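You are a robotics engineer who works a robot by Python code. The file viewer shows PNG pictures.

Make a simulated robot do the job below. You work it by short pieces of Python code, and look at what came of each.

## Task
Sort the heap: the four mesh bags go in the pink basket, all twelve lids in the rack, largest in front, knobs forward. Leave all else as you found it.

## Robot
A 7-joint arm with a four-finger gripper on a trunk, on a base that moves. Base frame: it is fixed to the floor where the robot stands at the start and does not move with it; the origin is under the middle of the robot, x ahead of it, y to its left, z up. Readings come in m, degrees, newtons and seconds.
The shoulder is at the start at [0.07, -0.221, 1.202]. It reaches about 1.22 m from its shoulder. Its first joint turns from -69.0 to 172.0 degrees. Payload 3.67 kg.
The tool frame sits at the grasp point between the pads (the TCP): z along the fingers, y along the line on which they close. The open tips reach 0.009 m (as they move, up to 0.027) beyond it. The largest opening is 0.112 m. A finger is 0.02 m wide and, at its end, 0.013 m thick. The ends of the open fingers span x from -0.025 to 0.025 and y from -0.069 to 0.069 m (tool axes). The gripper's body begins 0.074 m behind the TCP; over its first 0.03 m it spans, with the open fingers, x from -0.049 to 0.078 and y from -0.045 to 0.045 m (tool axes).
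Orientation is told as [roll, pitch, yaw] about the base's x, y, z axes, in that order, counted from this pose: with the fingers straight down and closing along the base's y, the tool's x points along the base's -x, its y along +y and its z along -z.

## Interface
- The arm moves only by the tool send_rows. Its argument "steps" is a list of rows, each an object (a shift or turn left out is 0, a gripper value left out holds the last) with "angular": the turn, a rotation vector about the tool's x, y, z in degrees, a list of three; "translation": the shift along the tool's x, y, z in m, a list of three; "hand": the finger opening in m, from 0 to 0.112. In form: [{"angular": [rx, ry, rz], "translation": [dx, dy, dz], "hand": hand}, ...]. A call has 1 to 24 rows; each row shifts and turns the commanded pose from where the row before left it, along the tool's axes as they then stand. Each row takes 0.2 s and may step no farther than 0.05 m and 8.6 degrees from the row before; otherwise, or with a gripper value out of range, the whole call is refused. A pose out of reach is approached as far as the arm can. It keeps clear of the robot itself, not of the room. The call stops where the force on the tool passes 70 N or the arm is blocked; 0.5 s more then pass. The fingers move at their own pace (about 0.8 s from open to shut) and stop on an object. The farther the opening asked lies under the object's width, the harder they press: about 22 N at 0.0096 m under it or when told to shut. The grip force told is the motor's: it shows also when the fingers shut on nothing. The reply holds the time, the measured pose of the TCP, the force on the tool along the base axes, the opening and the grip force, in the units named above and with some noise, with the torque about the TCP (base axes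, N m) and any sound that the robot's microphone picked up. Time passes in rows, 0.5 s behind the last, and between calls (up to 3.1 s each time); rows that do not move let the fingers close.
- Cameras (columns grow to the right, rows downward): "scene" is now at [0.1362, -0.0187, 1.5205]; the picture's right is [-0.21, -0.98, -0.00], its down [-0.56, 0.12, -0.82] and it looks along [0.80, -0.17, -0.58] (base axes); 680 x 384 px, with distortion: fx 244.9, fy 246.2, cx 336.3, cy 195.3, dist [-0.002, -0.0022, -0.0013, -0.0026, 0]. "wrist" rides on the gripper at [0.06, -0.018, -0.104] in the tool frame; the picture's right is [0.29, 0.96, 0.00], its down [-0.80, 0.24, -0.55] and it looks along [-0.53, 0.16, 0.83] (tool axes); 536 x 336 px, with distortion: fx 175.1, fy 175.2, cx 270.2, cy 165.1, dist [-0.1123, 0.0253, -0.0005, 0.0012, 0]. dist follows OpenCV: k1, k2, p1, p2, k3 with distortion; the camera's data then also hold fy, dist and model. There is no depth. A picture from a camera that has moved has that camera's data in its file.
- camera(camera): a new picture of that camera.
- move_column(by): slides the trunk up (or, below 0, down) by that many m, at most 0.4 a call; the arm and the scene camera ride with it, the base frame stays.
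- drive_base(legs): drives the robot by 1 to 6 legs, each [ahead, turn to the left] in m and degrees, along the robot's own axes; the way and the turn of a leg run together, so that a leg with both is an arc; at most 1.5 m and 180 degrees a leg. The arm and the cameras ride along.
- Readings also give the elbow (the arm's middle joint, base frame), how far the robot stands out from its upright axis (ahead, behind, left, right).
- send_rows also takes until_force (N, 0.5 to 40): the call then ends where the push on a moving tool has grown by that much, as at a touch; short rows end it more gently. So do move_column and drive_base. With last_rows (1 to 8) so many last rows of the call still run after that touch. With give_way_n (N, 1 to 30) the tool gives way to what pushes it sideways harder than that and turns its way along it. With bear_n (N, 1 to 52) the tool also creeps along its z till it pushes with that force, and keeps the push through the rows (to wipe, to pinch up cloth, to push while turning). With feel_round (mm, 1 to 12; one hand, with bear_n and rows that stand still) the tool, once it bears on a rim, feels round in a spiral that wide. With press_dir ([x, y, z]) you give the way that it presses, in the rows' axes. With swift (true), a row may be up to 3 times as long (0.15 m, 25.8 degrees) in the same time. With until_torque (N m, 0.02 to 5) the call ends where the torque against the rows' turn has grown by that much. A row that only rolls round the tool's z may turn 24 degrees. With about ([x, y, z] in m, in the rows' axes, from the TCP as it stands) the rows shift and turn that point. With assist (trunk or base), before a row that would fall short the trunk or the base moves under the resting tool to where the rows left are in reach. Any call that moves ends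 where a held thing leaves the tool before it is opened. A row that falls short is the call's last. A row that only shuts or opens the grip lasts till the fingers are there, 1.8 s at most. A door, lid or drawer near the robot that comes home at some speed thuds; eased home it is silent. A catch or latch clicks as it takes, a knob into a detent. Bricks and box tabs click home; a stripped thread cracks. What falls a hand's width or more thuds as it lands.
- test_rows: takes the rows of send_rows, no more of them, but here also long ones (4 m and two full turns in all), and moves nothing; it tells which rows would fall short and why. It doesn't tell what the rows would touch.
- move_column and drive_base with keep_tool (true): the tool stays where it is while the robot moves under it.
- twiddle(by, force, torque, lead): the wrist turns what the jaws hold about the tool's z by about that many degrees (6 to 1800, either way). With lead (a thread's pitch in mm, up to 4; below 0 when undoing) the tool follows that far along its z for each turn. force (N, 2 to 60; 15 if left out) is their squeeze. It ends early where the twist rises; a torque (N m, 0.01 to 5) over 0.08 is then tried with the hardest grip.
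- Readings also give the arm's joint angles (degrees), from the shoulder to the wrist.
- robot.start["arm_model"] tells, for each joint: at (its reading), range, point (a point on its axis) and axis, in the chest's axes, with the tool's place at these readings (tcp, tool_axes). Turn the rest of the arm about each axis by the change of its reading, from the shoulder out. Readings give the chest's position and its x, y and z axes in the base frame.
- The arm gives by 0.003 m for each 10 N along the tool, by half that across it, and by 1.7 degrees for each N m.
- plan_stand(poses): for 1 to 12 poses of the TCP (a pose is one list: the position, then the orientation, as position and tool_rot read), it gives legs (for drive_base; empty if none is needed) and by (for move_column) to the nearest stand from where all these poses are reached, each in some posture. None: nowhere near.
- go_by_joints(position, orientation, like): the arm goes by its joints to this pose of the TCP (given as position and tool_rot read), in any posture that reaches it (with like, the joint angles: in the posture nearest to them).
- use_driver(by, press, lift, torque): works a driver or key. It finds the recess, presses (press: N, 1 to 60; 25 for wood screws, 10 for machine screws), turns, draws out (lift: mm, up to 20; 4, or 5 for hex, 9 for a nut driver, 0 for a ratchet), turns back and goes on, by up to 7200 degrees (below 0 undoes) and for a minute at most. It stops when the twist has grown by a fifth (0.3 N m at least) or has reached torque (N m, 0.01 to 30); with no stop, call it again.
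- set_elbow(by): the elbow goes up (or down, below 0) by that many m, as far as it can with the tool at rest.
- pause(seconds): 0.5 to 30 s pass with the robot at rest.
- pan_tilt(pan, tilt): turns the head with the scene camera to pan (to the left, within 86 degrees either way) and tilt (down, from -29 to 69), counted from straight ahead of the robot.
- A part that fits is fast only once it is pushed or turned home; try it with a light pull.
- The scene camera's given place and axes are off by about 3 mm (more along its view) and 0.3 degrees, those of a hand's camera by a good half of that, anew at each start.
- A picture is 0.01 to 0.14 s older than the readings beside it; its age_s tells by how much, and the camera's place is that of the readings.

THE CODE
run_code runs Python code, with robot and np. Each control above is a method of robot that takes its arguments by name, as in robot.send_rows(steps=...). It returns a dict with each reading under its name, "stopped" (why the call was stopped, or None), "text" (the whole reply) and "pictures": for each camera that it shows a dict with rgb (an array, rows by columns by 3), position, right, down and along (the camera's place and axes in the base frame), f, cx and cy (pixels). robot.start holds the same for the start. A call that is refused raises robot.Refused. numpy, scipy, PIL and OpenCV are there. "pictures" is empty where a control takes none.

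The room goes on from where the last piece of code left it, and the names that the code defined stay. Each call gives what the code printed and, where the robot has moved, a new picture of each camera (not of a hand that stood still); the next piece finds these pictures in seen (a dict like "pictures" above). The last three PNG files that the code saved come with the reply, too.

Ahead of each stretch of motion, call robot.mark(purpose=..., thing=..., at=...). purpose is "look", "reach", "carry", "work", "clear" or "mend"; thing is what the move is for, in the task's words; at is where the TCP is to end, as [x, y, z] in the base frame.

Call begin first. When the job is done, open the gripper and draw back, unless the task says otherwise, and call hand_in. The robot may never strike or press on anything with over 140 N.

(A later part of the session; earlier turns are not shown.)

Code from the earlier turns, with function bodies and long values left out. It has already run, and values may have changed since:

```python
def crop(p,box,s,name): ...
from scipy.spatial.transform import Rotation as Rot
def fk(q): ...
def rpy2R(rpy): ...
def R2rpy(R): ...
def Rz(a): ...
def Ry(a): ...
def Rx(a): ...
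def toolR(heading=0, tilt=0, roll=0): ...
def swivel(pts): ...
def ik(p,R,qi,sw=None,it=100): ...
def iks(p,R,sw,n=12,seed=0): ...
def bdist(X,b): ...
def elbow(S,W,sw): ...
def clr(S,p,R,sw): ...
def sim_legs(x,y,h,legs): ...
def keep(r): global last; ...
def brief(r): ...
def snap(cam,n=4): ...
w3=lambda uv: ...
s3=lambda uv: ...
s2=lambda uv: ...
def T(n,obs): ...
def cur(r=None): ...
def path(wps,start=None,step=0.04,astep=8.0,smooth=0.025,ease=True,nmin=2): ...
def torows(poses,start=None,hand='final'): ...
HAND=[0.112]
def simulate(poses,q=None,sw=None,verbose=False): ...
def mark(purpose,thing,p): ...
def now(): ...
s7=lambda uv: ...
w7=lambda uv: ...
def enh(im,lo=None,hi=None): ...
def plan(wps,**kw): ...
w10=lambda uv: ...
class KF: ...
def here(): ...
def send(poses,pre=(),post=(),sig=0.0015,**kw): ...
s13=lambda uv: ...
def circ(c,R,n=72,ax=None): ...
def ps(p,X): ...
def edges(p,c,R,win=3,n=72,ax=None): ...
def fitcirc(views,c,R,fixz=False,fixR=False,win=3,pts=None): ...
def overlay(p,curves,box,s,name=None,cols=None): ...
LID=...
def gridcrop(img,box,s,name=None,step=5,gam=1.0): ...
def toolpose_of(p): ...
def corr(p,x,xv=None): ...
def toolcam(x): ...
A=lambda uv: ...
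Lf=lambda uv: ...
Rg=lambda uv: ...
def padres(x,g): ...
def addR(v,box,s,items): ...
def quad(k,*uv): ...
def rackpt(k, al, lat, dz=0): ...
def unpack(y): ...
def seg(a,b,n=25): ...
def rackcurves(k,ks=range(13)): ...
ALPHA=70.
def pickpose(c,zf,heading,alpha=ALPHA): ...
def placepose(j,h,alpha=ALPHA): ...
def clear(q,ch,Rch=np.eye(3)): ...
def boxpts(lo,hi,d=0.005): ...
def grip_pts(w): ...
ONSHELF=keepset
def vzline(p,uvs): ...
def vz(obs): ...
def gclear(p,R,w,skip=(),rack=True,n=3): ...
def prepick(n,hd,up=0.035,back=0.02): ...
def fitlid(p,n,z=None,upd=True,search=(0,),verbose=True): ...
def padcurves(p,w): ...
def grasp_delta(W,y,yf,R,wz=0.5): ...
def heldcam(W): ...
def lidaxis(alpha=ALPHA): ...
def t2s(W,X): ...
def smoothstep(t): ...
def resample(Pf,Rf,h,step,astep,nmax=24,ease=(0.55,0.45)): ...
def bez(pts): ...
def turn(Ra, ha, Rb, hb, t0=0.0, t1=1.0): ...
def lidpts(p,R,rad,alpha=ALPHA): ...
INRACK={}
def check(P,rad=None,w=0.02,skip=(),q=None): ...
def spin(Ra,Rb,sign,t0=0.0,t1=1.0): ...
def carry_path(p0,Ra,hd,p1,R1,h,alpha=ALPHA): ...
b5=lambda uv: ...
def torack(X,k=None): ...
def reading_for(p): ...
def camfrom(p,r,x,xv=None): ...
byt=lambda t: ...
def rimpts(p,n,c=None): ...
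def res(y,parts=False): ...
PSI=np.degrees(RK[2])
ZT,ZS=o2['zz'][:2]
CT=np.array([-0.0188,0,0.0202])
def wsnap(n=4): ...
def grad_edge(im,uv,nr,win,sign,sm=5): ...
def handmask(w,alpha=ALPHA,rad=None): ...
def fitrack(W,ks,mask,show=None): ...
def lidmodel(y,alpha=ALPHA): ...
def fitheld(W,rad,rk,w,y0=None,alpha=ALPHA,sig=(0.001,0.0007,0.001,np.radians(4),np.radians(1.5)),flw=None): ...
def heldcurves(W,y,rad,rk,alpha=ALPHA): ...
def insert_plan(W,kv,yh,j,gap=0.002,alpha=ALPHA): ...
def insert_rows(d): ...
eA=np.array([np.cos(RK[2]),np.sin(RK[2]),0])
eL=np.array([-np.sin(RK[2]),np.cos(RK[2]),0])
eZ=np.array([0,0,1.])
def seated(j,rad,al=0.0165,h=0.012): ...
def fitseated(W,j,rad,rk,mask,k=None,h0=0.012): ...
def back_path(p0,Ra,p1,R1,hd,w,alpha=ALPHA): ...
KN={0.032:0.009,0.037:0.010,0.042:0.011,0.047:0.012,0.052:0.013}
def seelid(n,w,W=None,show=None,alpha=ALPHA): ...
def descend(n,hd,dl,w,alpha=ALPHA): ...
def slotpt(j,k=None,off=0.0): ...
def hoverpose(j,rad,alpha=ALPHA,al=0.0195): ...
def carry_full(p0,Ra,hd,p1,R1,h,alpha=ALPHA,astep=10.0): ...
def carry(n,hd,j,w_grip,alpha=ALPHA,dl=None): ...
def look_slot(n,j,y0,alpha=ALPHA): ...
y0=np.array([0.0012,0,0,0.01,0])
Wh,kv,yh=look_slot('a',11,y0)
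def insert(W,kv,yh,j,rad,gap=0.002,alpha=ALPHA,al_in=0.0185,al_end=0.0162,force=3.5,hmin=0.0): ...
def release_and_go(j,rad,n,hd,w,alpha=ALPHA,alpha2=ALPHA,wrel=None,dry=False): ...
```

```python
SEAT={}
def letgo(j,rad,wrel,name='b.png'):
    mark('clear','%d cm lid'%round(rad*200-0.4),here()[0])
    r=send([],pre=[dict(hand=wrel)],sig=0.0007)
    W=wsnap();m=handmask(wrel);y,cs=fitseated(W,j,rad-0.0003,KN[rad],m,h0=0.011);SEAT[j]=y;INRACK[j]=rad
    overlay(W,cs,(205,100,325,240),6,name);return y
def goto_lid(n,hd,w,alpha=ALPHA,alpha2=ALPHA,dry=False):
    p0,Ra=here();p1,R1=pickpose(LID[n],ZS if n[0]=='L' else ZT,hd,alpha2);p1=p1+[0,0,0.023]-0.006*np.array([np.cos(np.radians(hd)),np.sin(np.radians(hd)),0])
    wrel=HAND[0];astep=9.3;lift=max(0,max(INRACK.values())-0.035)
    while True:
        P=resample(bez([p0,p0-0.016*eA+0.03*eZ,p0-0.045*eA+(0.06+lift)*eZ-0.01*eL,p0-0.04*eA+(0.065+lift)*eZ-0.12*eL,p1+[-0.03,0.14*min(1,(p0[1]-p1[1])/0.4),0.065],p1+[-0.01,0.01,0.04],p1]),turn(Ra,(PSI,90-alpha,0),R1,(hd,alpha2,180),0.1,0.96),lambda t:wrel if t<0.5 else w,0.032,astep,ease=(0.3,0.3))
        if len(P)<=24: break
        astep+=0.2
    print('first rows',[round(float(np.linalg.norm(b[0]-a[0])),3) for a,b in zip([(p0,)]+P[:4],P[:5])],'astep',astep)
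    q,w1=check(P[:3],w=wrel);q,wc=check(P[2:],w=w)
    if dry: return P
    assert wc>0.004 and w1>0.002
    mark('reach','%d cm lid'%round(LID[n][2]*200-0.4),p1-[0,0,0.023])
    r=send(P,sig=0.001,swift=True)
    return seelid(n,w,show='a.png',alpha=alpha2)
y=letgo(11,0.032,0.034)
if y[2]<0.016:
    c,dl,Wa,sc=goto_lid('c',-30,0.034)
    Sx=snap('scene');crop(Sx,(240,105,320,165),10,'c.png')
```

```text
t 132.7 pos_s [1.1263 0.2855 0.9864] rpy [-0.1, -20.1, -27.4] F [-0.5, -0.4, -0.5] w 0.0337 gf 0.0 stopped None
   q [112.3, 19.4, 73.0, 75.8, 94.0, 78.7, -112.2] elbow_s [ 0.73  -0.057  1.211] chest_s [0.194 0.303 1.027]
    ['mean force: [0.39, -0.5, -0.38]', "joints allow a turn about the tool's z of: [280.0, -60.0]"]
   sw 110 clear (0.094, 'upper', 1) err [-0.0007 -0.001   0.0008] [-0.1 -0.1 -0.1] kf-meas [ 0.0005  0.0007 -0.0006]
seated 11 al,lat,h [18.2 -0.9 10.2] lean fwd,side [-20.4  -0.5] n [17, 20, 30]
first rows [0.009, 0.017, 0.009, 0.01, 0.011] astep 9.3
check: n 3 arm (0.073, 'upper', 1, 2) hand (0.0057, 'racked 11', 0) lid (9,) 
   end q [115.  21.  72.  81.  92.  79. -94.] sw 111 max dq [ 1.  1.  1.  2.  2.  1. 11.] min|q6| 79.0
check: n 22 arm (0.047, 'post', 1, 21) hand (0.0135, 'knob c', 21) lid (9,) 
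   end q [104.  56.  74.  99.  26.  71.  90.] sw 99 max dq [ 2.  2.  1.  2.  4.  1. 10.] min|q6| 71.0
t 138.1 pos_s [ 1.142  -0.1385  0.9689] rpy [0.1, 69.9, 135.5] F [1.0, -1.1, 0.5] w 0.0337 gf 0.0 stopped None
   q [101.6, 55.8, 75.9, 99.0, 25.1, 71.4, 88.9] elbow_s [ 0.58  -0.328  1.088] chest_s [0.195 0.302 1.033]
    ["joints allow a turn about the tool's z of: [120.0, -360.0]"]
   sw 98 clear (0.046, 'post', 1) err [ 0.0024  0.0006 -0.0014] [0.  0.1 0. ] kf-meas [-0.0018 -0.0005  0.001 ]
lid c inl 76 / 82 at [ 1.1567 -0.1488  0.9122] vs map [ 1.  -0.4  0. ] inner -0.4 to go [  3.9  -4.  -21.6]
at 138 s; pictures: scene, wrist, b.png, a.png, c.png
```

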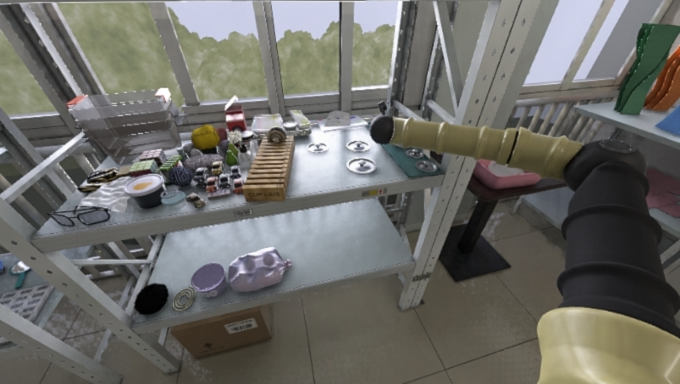

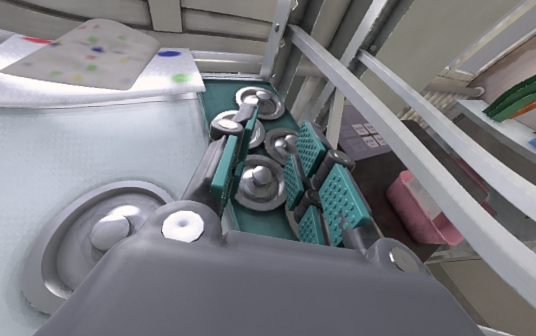

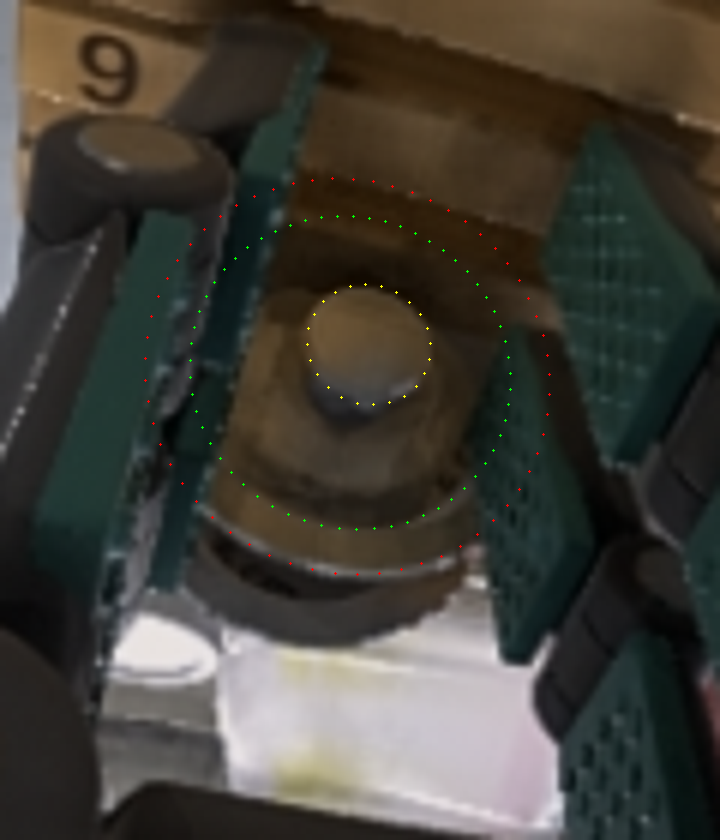

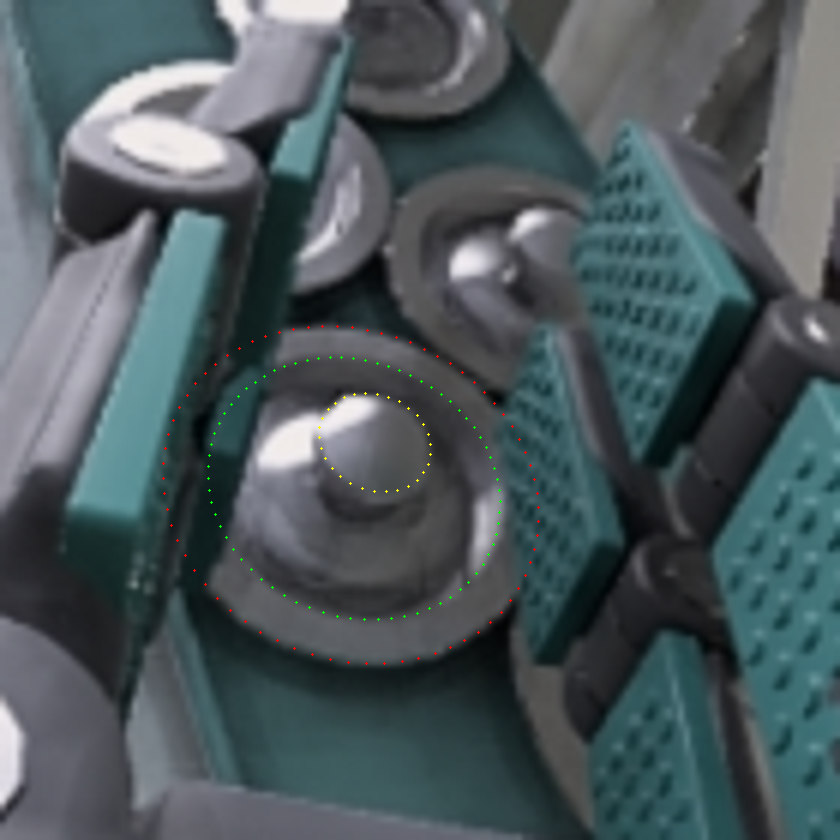

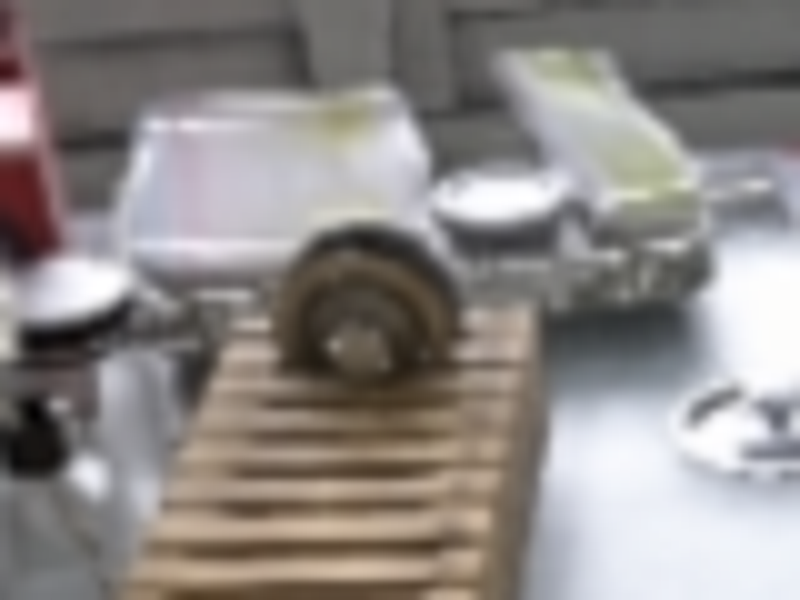

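```python
def ok_grasp(dl,hd):
    e=np.array([np.cos(np.radians(hd)),np.sin(np.radians(hd)),0]);al=dl@e;lat=dl@np.cross(eZ,e)
    print('grasp rest: along %.1f lat %.1f up %.1f'%(al*1000,lat*1000,dl[2]*1000));return -0.004<al<0.0025 and abs(lat)<0.003 and -0.0013<dl[2]<0.0028
def pick_and_hover(n,hd,j,dl,w,wg,alpha=ALPHA):
    c,dl,Wg,sc=descend(n,hd,dl+[0,0,0.0003],w,alpha)
    import shutil;shutil.copy('a.png','b.png')
    if not(ok_grasp(dl,hd) and sc>25): return None
    r=carry(n,hd,j,wg,alpha)
    if r['stopped'] or r['gripper_width']<wg+0.005: print('CHECK');return None
    return look_slot(n,j,y0,alpha)
out=pick_and_hover('c',-30,10,dl,0.034,0.009)
if out: Wh,kv,yh=out;insert_plan(Wh,kv,yh,10)
```

```text
t 139.3 pos_s [ 1.1436 -0.141   0.9482] rpy [0.2, 69.9, 135.6] F [0.6, -0.7, 0.1] w 0.0337 gf 0.2 stopped None
   q [100.3, 55.7, 75.2, 98.5, 23.7, 70.5, 90.3] elbow_s [ 0.582 -0.326  1.081] chest_s [0.195 0.302 1.033]
    ["joints allow a turn about the tool's z of: [110.0, -360.0]"]
   sw 99 clear (0.034, 'shelf', 2) err [-0.0006  0.002  -0.0004] [-0.   0.1  0. ] kf-meas [ 0.0004 -0.0014  0.0002]
lid c inl 65 / 75 at [ 1.1551 -0.1478  0.9134] vs map [-0.6  0.6  1.2] inner -0.5 to go [ 0.7 -0.5  0.3]
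grasp rest: along 0.8 lat -0.1 up 0.3
check: n 21 arm (0.047, 'post', 1, 0) hand (0.0035, 'racked 11', 20) lid (0.0091, 'knobs', 0) 
   end q [ 115.   20.   72.   79.   96.   79. -110.] sw 111 max dq [ 3.  2.  1.  2.  5.  1. 11.] min|q6| 71.0
t 144.9 pos_s [1.1043 0.2907 1.007 ] rpy [0.1, -19.9, -27.2] F [0.1, 0.4, -0.4] w 0.0186 gf 19.2 stopped None
   q [115.0, 20.1, 72.1, 78.9, 96.0, 78.8, -110.7] elbow_s [ 0.721 -0.063  1.231] chest_s [0.197 0.304 1.029]
    ["joints allow a turn about the tool's z of: [280.0, -60.0]"]
   sw 111 clear (0.073, 'upper', 1) err [-0.     -0.0004  0.0001] [0.1 0.1 0.1] kf-meas [ 0.      0.0003 -0.0001]
held: shift [ 1.3 -2.   0.6] pitch,side [-0.8  0. ] n [18, 21, 5] res [np.float64(0.19), np.float64(-0.17), np.float64(-0.54)]
rack seen: d(al,lat,z) [0.4 0.1 0.8] yaw -0.01 div 0.0147 n 141 33 res 0.11
lid at [ 0.2434 -0.001   0.0425] axis deg [-0.2 -0.7] move [-0.0005  0.001  -0.0213] centre then 0.0212
at 145 s; pictures: scene, wrist, b.png, a.png
```

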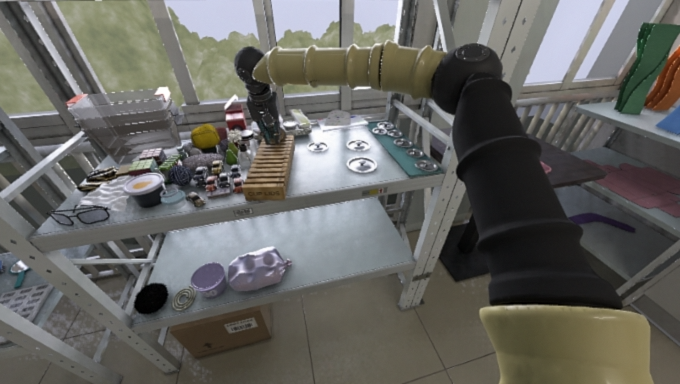

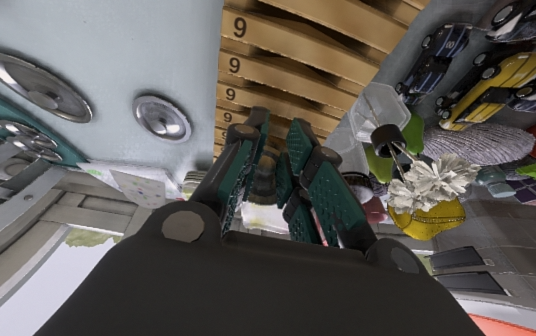

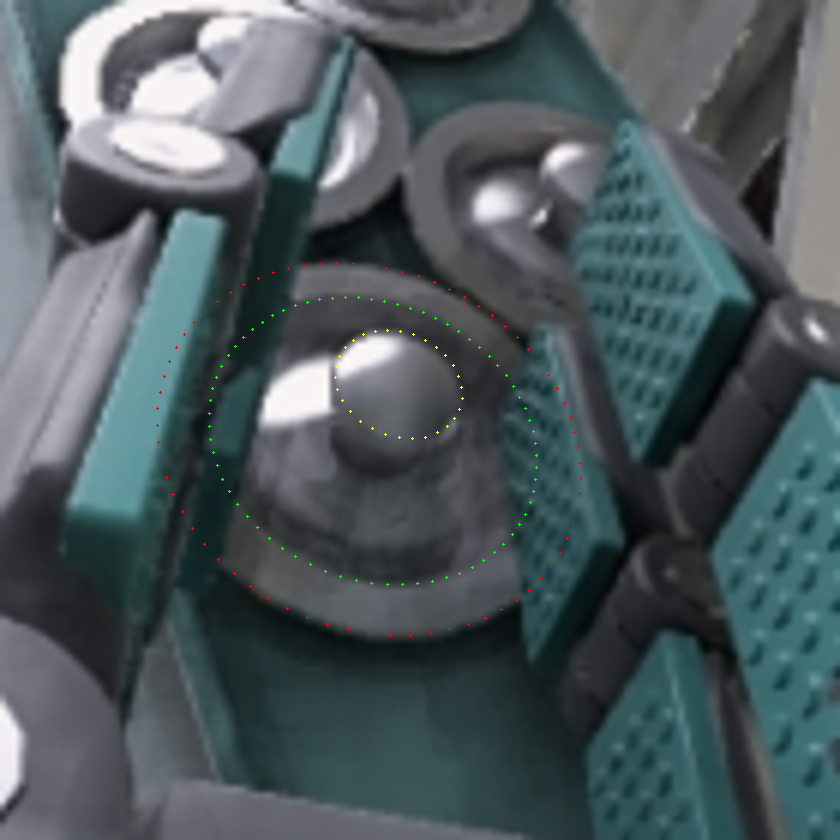

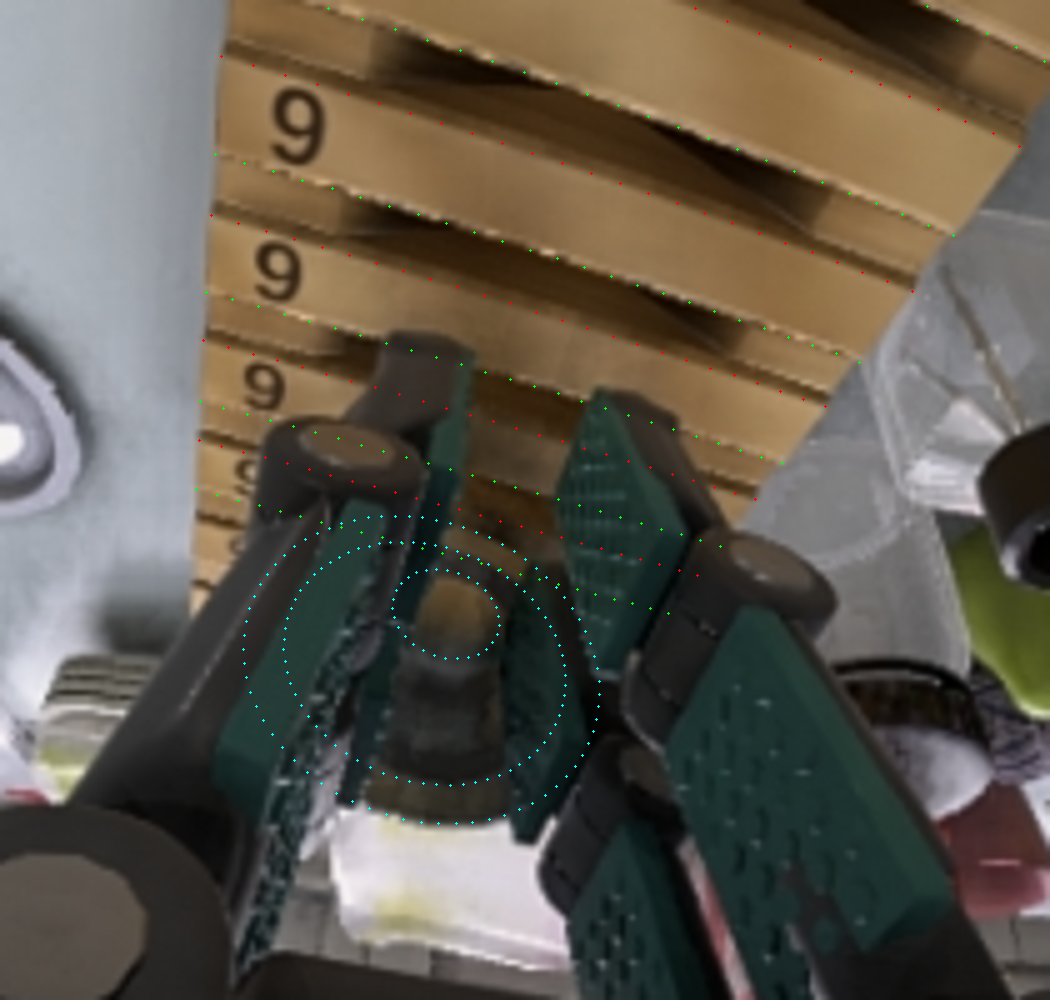

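```python
def put(out,j,rad,wrel,alpha=ALPHA,**kw):
    Wh,kv,yh=out
    r,Y=insert(Wh,kv,yh,j,rad,alpha=alpha,al_end=kw.pop('al_end',0.017),**kw)
    if rad-Y[2]<0.0085 or not 0.013<Y[0]<0.0215 or np.linalg.norm(r['force'])>5: print('NOT RELEASED');return False
    y=letgo(j,rad,wrel)
    return y[2]<0.017
if put(out,10,0.032,0.034):
    c,dl,Wa,sc=goto_lid('e',-38,0.034)
    Sx=snap('scene');crop(Sx,(240,105,320,165),10,'c.png')
```

```text
insert: lid at [ 0.2434 -0.001   0.0425] axis [-0.2 -0.7] turn [ 0.  0. -0.] end h 0.0212
t 146.6 pos_s [1.1019 0.2922 0.9893] rpy [0.3, -20.0, -27.3] F [-0.1, -0.3, 0.3] w 0.0186 gf 19.0 stopped stopped in row 5: the force on the tool changed by as much as was asked; the commanded pose now lies on the row's line, as far along as the tool got
   q [114.0, 20.4, 72.1, 80.0, 94.7, 78.2, -109.4] elbow_s [ 0.725 -0.065  1.22 ] chest_s [0.194 0.304 1.027]
    ["joints allow a turn about the tool's z of: [280.0, -60.0]", "stopped in row 5: the force on the tool changed by as much as was asked; the commanded pose now lies on the row's line, as far along as the tool got"]
   sw 111 clear (0.087, 'upper', 1) err [-0.0013 -0.0001  0.0037] [ 0.3 -0.1  0.1] kf-meas [0. 0. 0.]
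held: shift [ 1.  -1.8  1. ] pitch,side [-5.1  0.2] n [18, 20, 5] res [np.float64(-0.14), np.float64(0.16), np.float64(-0.69)]
rack seen: d(al,lat,z) [0.8 0.1 0.4] yaw 0.06 div 0.0146 n 119 32 res 0.12
now in slot 10 al,lat,h [15.5 -0.  25.6] depth 6.4
NOT RELEASED
at 147 s; pictures: scene, wrist, a.png
```

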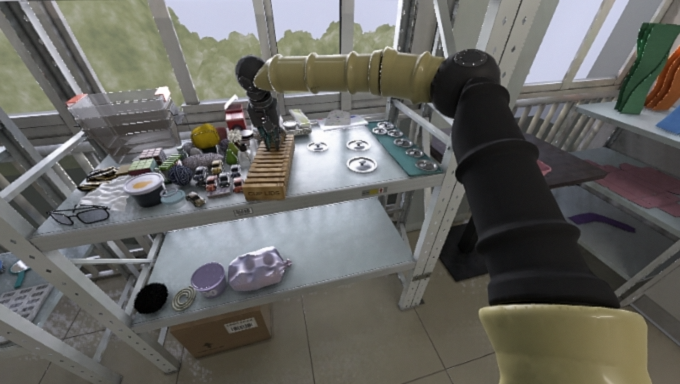

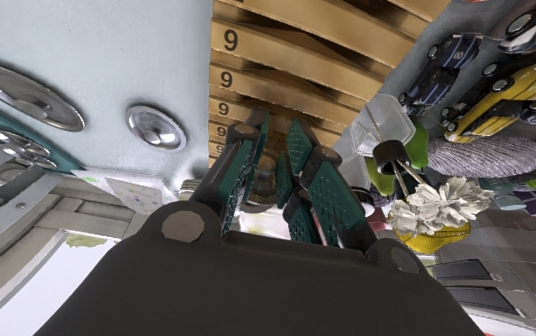

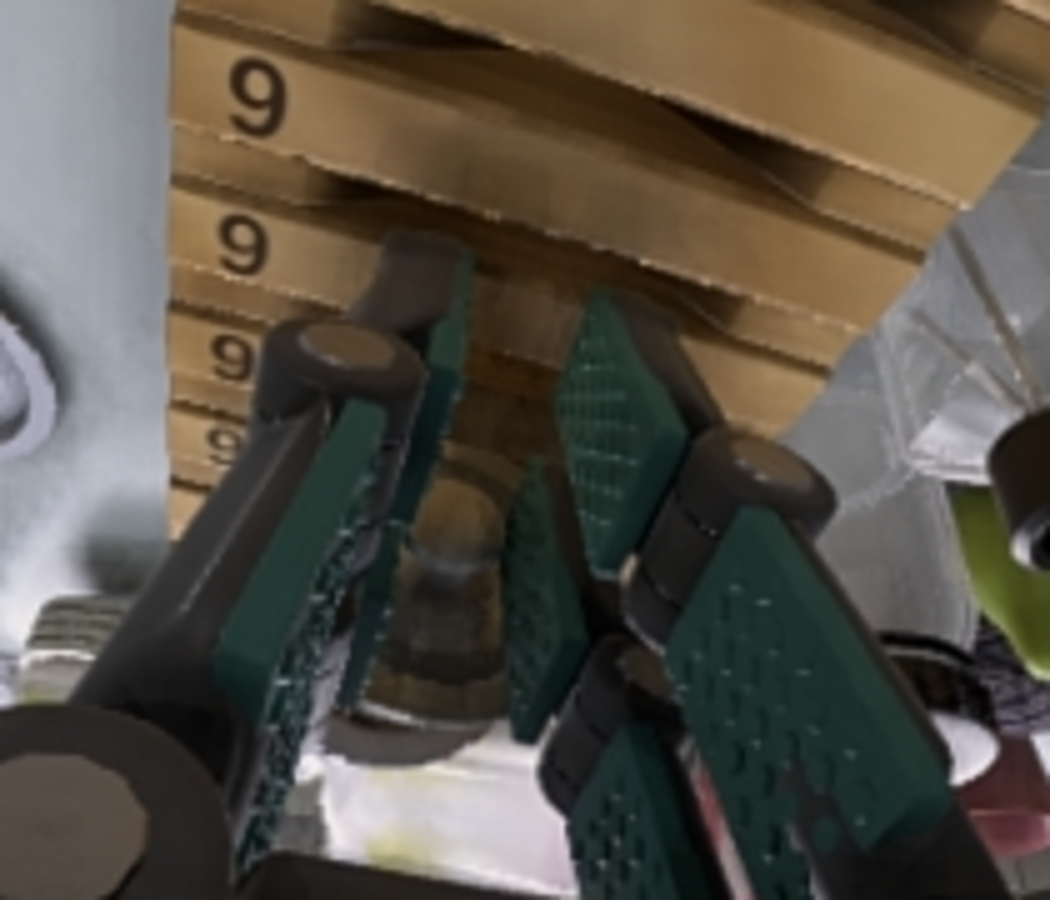

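```python
def slotstate(j,rad,yh,alpha=ALPHA):
    W2=wsnap();w=last['gripper_width'];y2=fitheld(W2,rad-0.0003,KN[rad],w,y0=yh,alpha=alpha);k2=fitrack(W2,range(max(0,j-5),j+1),handmask(w,alpha,rad=rad))
    cf,a=lidmodel(y2,alpha);Y=torack(t2s(W2,cf*[1,0.3,1]),k2);Y[0]-=(j-1)*k2[5];ax_=(W2['tR']@a)@Rz(np.degrees(k2[2]))
    print('now in slot',j,'al,lat,h',(Y*1000).round(1),'depth',round((rad-Y[2])*1000,1),'al at mouth',round((Y[0]-Y[2]*ax_[2])*1000,1))
    crop(W2,(175,60,385,240),5,'a.png');return Y,y2
p0,R=here()
r=send([(p0-0.002*eZ,R,0.009),(p0-0.0046*eZ,R,0.009)],post=[dict(),dict()],sig=0.0007,until_force=6)
Y,y2=slotstate(10,0.032,np.array([0.0012,-0.001,0.0007,-0.07,0]))
```

```text
t 147.5 pos_s [1.1009 0.2939 0.9872] rpy [0.1, -20.4, -27.4] F [-2.4, -0.9, 4.3] w 0.0186 gf 18.6 stopped None
   q [113.9, 20.4, 71.9, 80.2, 94.4, 78.0, -109.1] elbow_s [ 0.726 -0.065  1.22 ] chest_s [0.194 0.304 1.027]
    ['mean force: [-2.43, -0.22, 4.02]', "joints allow a turn about the tool's z of: [280.0, -60.0]"]
   sw 111 clear (0.089, 'upper', 1) err [-0.0011  0.0017  0.0025] [-0.  -0.4 -0.1] kf-meas [ 0.0003 -0.0005 -0.0008]
held: shift [ 0.8 -1.   1.2] pitch,side [-7.3  0. ] n [16, 20, 4] res [np.float64(-0.08), np.float64(0.2), np.float64(-0.84)]
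rack seen: d(al,lat,z) [-0.2  1.1  0.1] yaw 0.03 div 0.0145 n 107 31 res 0.12
now in slot 10 al,lat,h [15.4  0.5 24.4] depth 7.6 al at mouth 18.7
at 148 s; pictures: scene, wrist, a.png
```

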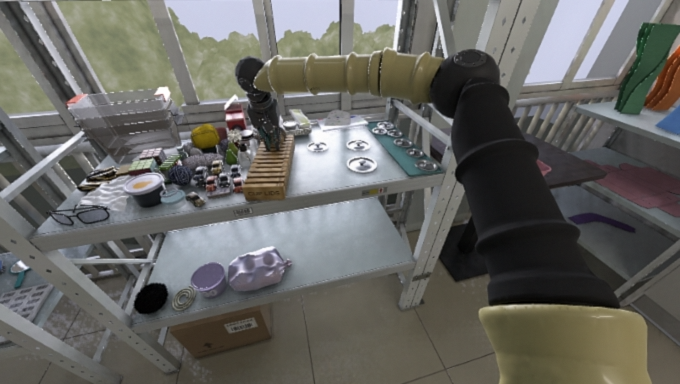

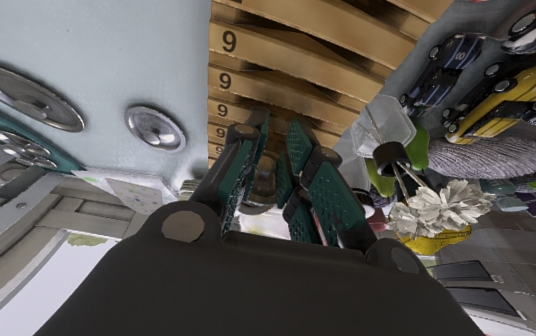

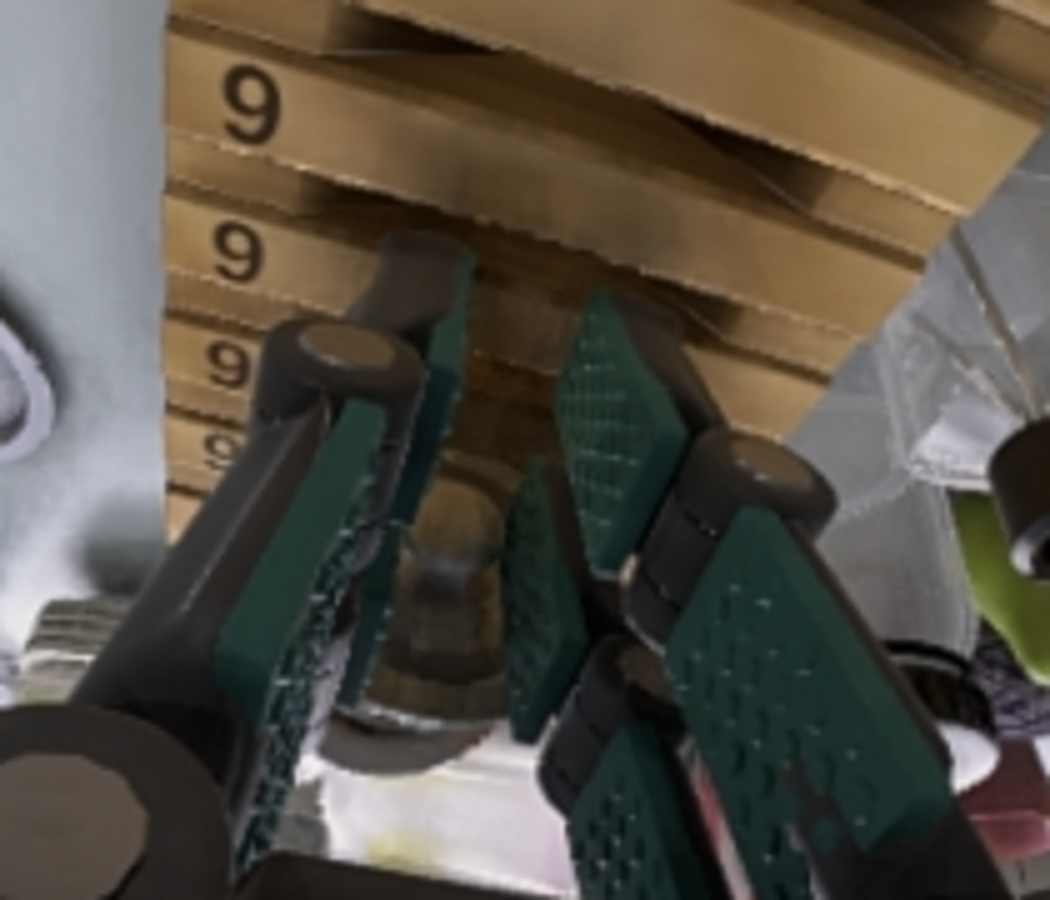

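```python
p0,R=here();pm,Rm=cur();Cw=p0+R@CT
def about(th,dz,da=0):
    Rn=Rot.from_rotvec(eL*np.radians(th)).as_matrix()@R;return (Cw+dz*eZ+da*eA-Rn@CT,Rn,0.009)
P=[about(3.5,0.003,-0.0005),about(7,0.0025,-0.0008),about(7,-0.001,-0.0008),about(7,-0.0035,-0.0008)]
check(P,skip=(11,));mark('mend','6 cm lid',P[-1][0])
r=send(P,post=[dict(),dict()],sig=0.0007,until_force=6)
Y,y2=slotstate(10,0.032,y2)
```

```text
check: n 4 arm (0.086, 'upper', 1, 0) hand (0.004, 'rack', 3) lid (9,) 
   end q [ 112.   19.   74.   75.  101.   82. -114.] sw 109 max dq [1. 1. 1. 3. 3. 2. 2.] min|q6| 80.0
t 149.5 pos_s [1.1028 0.2935 0.9849] rpy [0.1, -12.9, -27.3] F [-2.4, 0.7, 0.8] w 0.0186 gf 18.8 stopped None
   q [112.3, 19.1, 73.6, 74.8, 100.8, 82.1, -114.1] elbow_s [ 0.733 -0.056  1.211] chest_s [0.194 0.304 1.027]
    ['mean force: [-1.03, 0.84, 0.18]', "joints allow a turn about the tool's z of: [310.0, -50.0]"]
   sw 109 clear (0.09, 'upper', 1) err [ 0.0007  0.0003 -0.0009] [0.1 0.2 0. ] kf-meas [-0.0004 -0.0002  0.0005]
held: shift [ 0.5 -1.   0.8] pitch,side [-12.4  -0.1] n [10, 20, 4] res [np.float64(0.15), np.float64(-0.14), np.float64(0.1)]
rack seen: d(al,lat,z) [-0.1  0.1 -0.8] yaw 0.02 div 0.0149 n 106 29 res 0.09
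now in slot 10 al,lat,h [15.6  1.6 20. ] depth 12.0 al at mouth 17.5
at 150 s; pictures: scene, wrist, a.png
```

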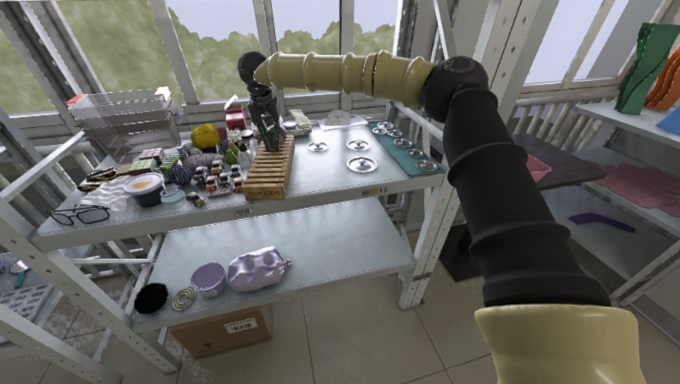

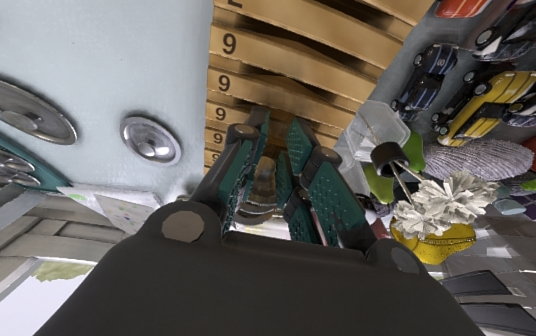

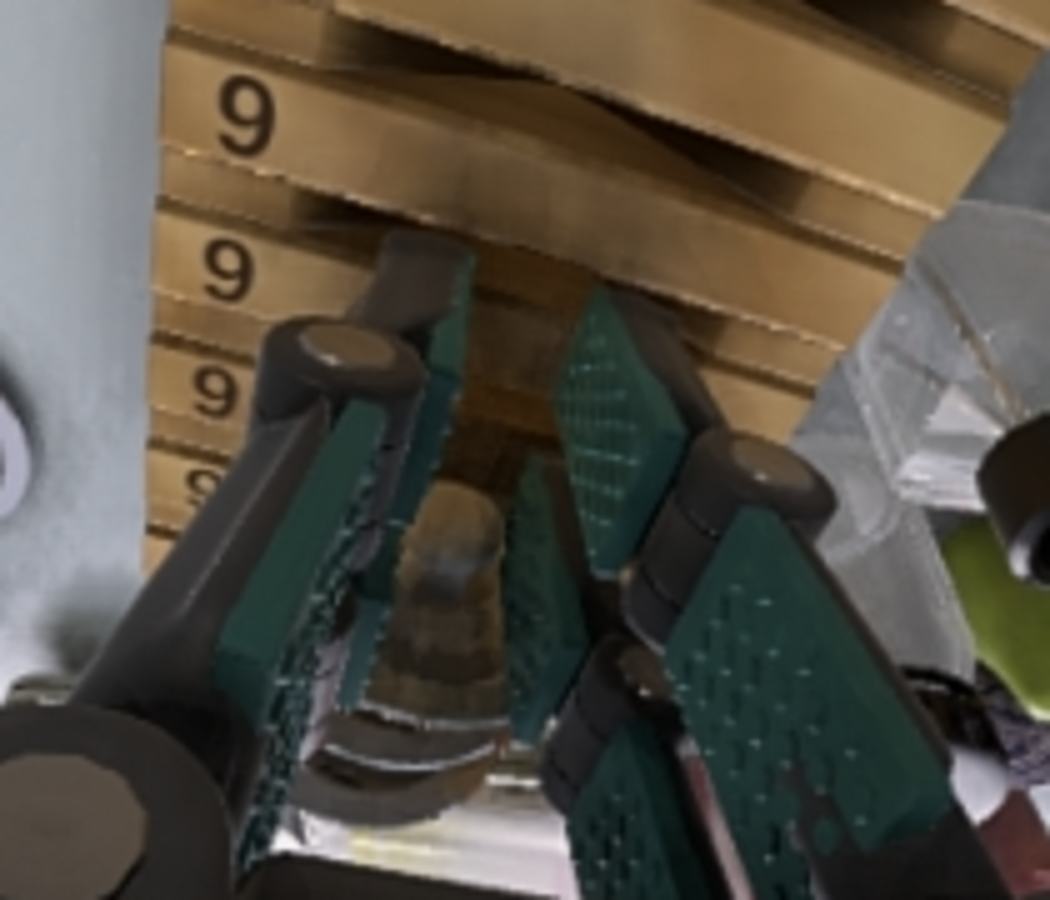

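```python
y=letgo(10,0.032,0.034)
if y[2]<0.016:
    c,dl,Wa,sc=goto_lid('e',-38,0.034)
    Sx=snap('scene');crop(Sx,(240,105,320,165),10,'c.png')
```

```text
t 150.1 pos_s [1.1032 0.2918 0.9856] rpy [0.1, -12.8, -27.3] F [0.3, -0.3, -0.2] w 0.0337 gf 0.2 stopped None
   q [112.2, 19.2, 73.6, 74.8, 100.8, 82.1, -114.1] elbow_s [ 0.733 -0.056  1.211] chest_s [0.195 0.304 1.027]
    ['mean force: [-0.61, 0.56, 0.14]', "joints allow a turn about the tool's z of: [310.0, -50.0]"]
   sw 109 clear (0.091, 'upper', 1) err [ 0.0008 -0.0015  0.0002] [0.1 0.2 0. ] kf-meas [-0.0005  0.001  -0.0001]
seated 10 al,lat,h [19.7 -0.8  8.5] lean fwd,side [-21.9  -0.4] n [17, 22, 30]
first rows [0.01, 0.017, 0.009, 0.009, 0.011] astep 9.7
check: n 3 arm (0.066, 'upper', 1, 2) hand (0.0076, 'racked 10', 0) lid (9,) 
   end q [116.  21.  72.  80.  99.  81. -95.] sw 111 max dq [ 2.  1.  1.  2.  2.  1. 11.] min|q6| 81.0
check: n 22 arm (0.039, 'post', 1, 21) hand (0.012, 'racked 10', 0) lid (9,) 
   end q [107.  45.  65.  84.  31.  71.  95.] sw 107 max dq [ 2.  2.  1.  2.  4.  1. 11.] min|q6| 71.0
t 155.7 pos_s [ 1.213  -0.1409  0.9685] rpy [-0.2, 70.1, 127.2] F [0.2, 0.2, 0.1] w 0.0337 gf 0.1 stopped None
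   q [105.9, 45.1, 66.9, 84.5, 30.1, 71.6, 94.6] elbow_s [ 0.645 -0.264  1.122] chest_s [0.196 0.303 1.029]
    ["joints allow a turn about the tool's z of: [120.0, -360.0]"]
   sw 106 clear (0.036, 'post', 1) err [ 0.0003 -0.0014 -0.0018] [-0.  -0.1 -0. ] kf-meas [-0.0003  0.0012  0.0011]
lid e inl 75 / 91 at [ 1.2273 -0.1503  0.9122] vs map [-0.   0.6  0. ] inner -0.3 to go [  4.4  -1.7 -21.2]
at 156 s; pictures: scene, wrist, b.png, a.png, c.png
```

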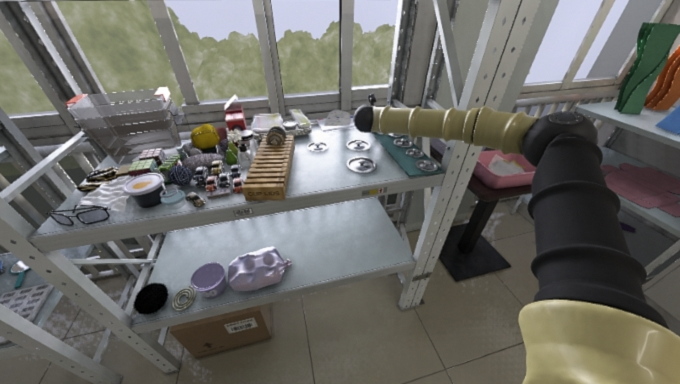

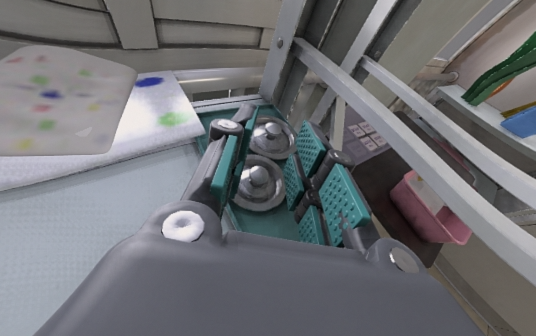

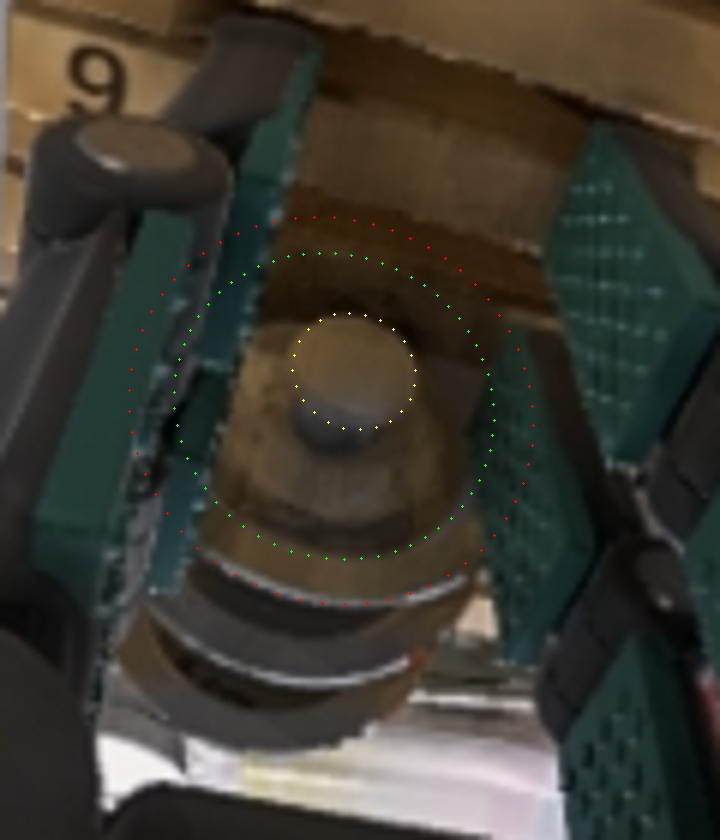

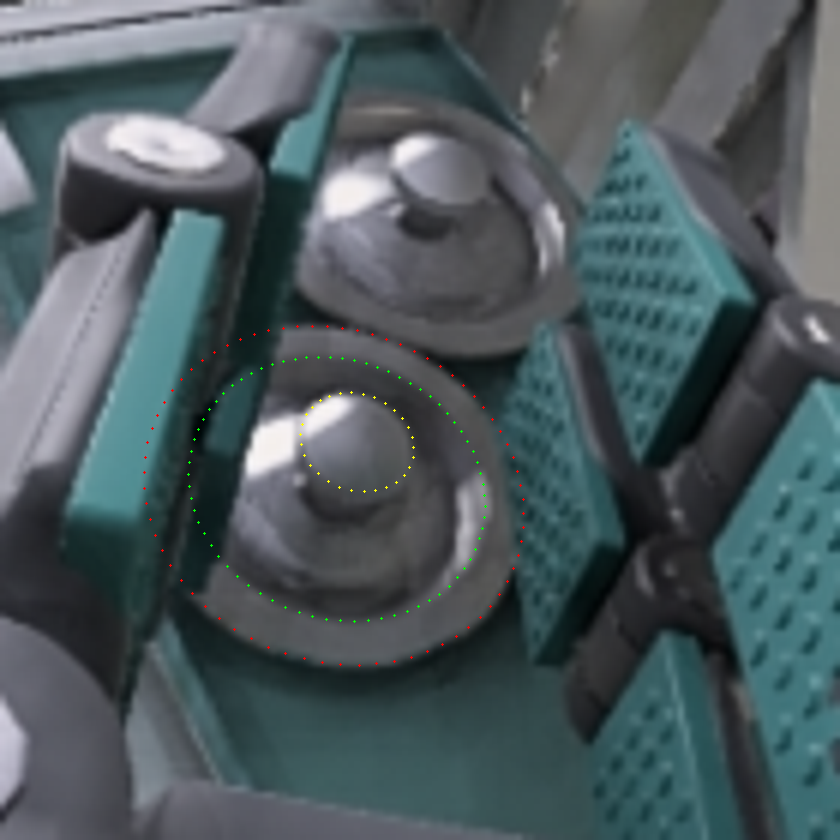

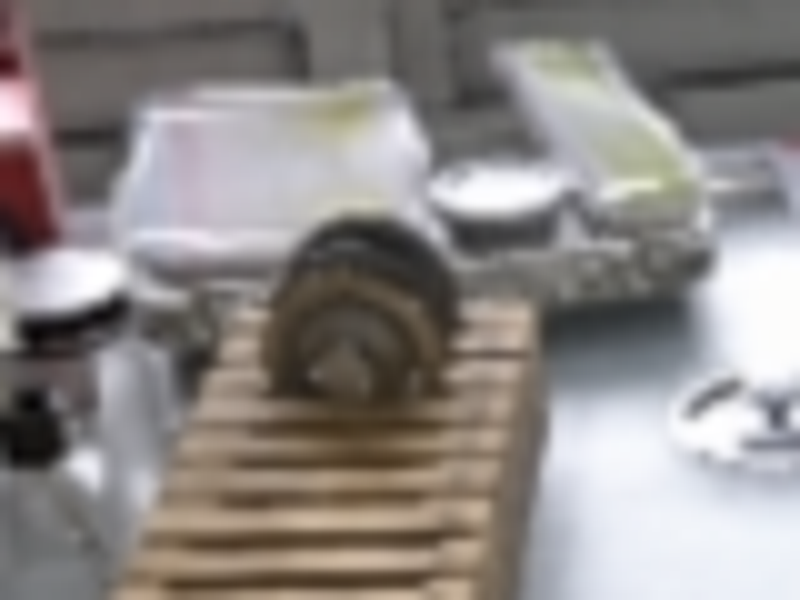

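```python
def insert(W,kv,yh,j,rad,gap=0.002,alpha=ALPHA,al_in=0.0185,al_end=0.0150,force=6,hmin=0.0):
    cf,a=lidmodel(yh,alpha);cf=cf*[1,0.3,1];Y=torack(t2s(W,cf),kv);ax_=(W['tR']@a)@Rz(np.degrees(kv[2]))
    zc=torack(t2s(W,[0.0245,0,0.0258]),kv)[2];dz=max(gap-zc,hmin-Y[2]);base=(j-1)*kv[5]-Y[0]
    p0,R=here();P=[];d0=rad-Y[2];d1=d0-dz
    rv=np.cross(ax_,[-1,0,0])*[0,1,1];rv=rv if np.degrees(np.linalg.norm(rv))>1.5 else rv*0
    dR=Rot.from_rotvec(Rz(np.degrees(kv[2]))@rv).as_matrix();Rn=dR@R;lean=(ax_[2] if not rv.any() else 0)
    n1=int(np.ceil((0.0015-d0)/0.005));n2=max(1,int(np.ceil((d1-0.005)/0.005)))
    for depth in list(np.linspace(d0,0.0015,n1+1)[1:])+[0.0035,0.005]+list(np.linspace(0.005,d1,n2+1)[1:]):
        al=np.interp(depth,[0.0015,0.0035,0.005,0.012,0.02],[al_in,al_end+0.001,al_end,al_end,al_end+0.001])+base+0.025*lean
        P.append((p0+R@cf-Rn@cf+al*eA-Y[1]*eL+(d0-depth)*eZ,Rn,HAND[0]))
    print('insert: lid at',Y,'axis',np.degrees(ax_[1:]).round(1),'turn',np.degrees(rv).round(1),'end h',round(Y[2]+dz,4),'rows',len(P))
    mark('carry','%d cm lid'%round(rad*200-0.4),P[-1][0])
    r=send(P,sig=0.0007,until_force=force)
    Y,y2=slotstate(j,rad,yh,alpha)
    return r,Y
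def put(out,j,rad,wrel,alpha=ALPHA,need=0.0088,**kw):
    Wh,kv,yh=out
    r,Y=insert(Wh,kv,yh,j,rad,alpha=alpha,**kw)
    if rad-Y[2]<need or not 0.012<Y[0]<0.0215 or np.linalg.norm(r['force'])>5 or r['force'][2]>2.5: print('NOT RELEASED');return False
    y=letgo(j,rad,wrel)
    return y[2]<0.017
out=pick_and_hover('e',-38,9,dl,0.034,0.009)
if out: Wh,kv,yh=out;insert_plan(Wh,kv,yh,9)
```

```text
t 157.0 pos_s [ 1.2183 -0.1423  0.9499] rpy [-0.2, 70.1, 127.2] F [-0.3, 0.1, 0.7] w 0.0337 gf 0.0 stopped None
   q [104.7, 44.7, 66.5, 83.6, 29.3, 70.8, 95.8] elbow_s [ 0.649 -0.257  1.116] chest_s [0.196 0.303 1.029]
    ["joints allow a turn about the tool's z of: [110.0, -360.0]"]
   sw 107 clear (0.034, 'shelf', 2) err [ 0.0012 -0.0009  0.0012] [-0.  -0.1 -0. ] kf-meas [-0.0007  0.0007 -0.0006]
lid e inl 64 / 69 at [ 1.2273 -0.1502  0.913 ] vs map [0.  0.7 0.9] inner -0.4 to go [-0.9 -0.1 -1.8]
grasp rest: along -0.6 lat -0.7 up -1.8
at 157 s; pictures: scene, wrist, a.png, b.png
```

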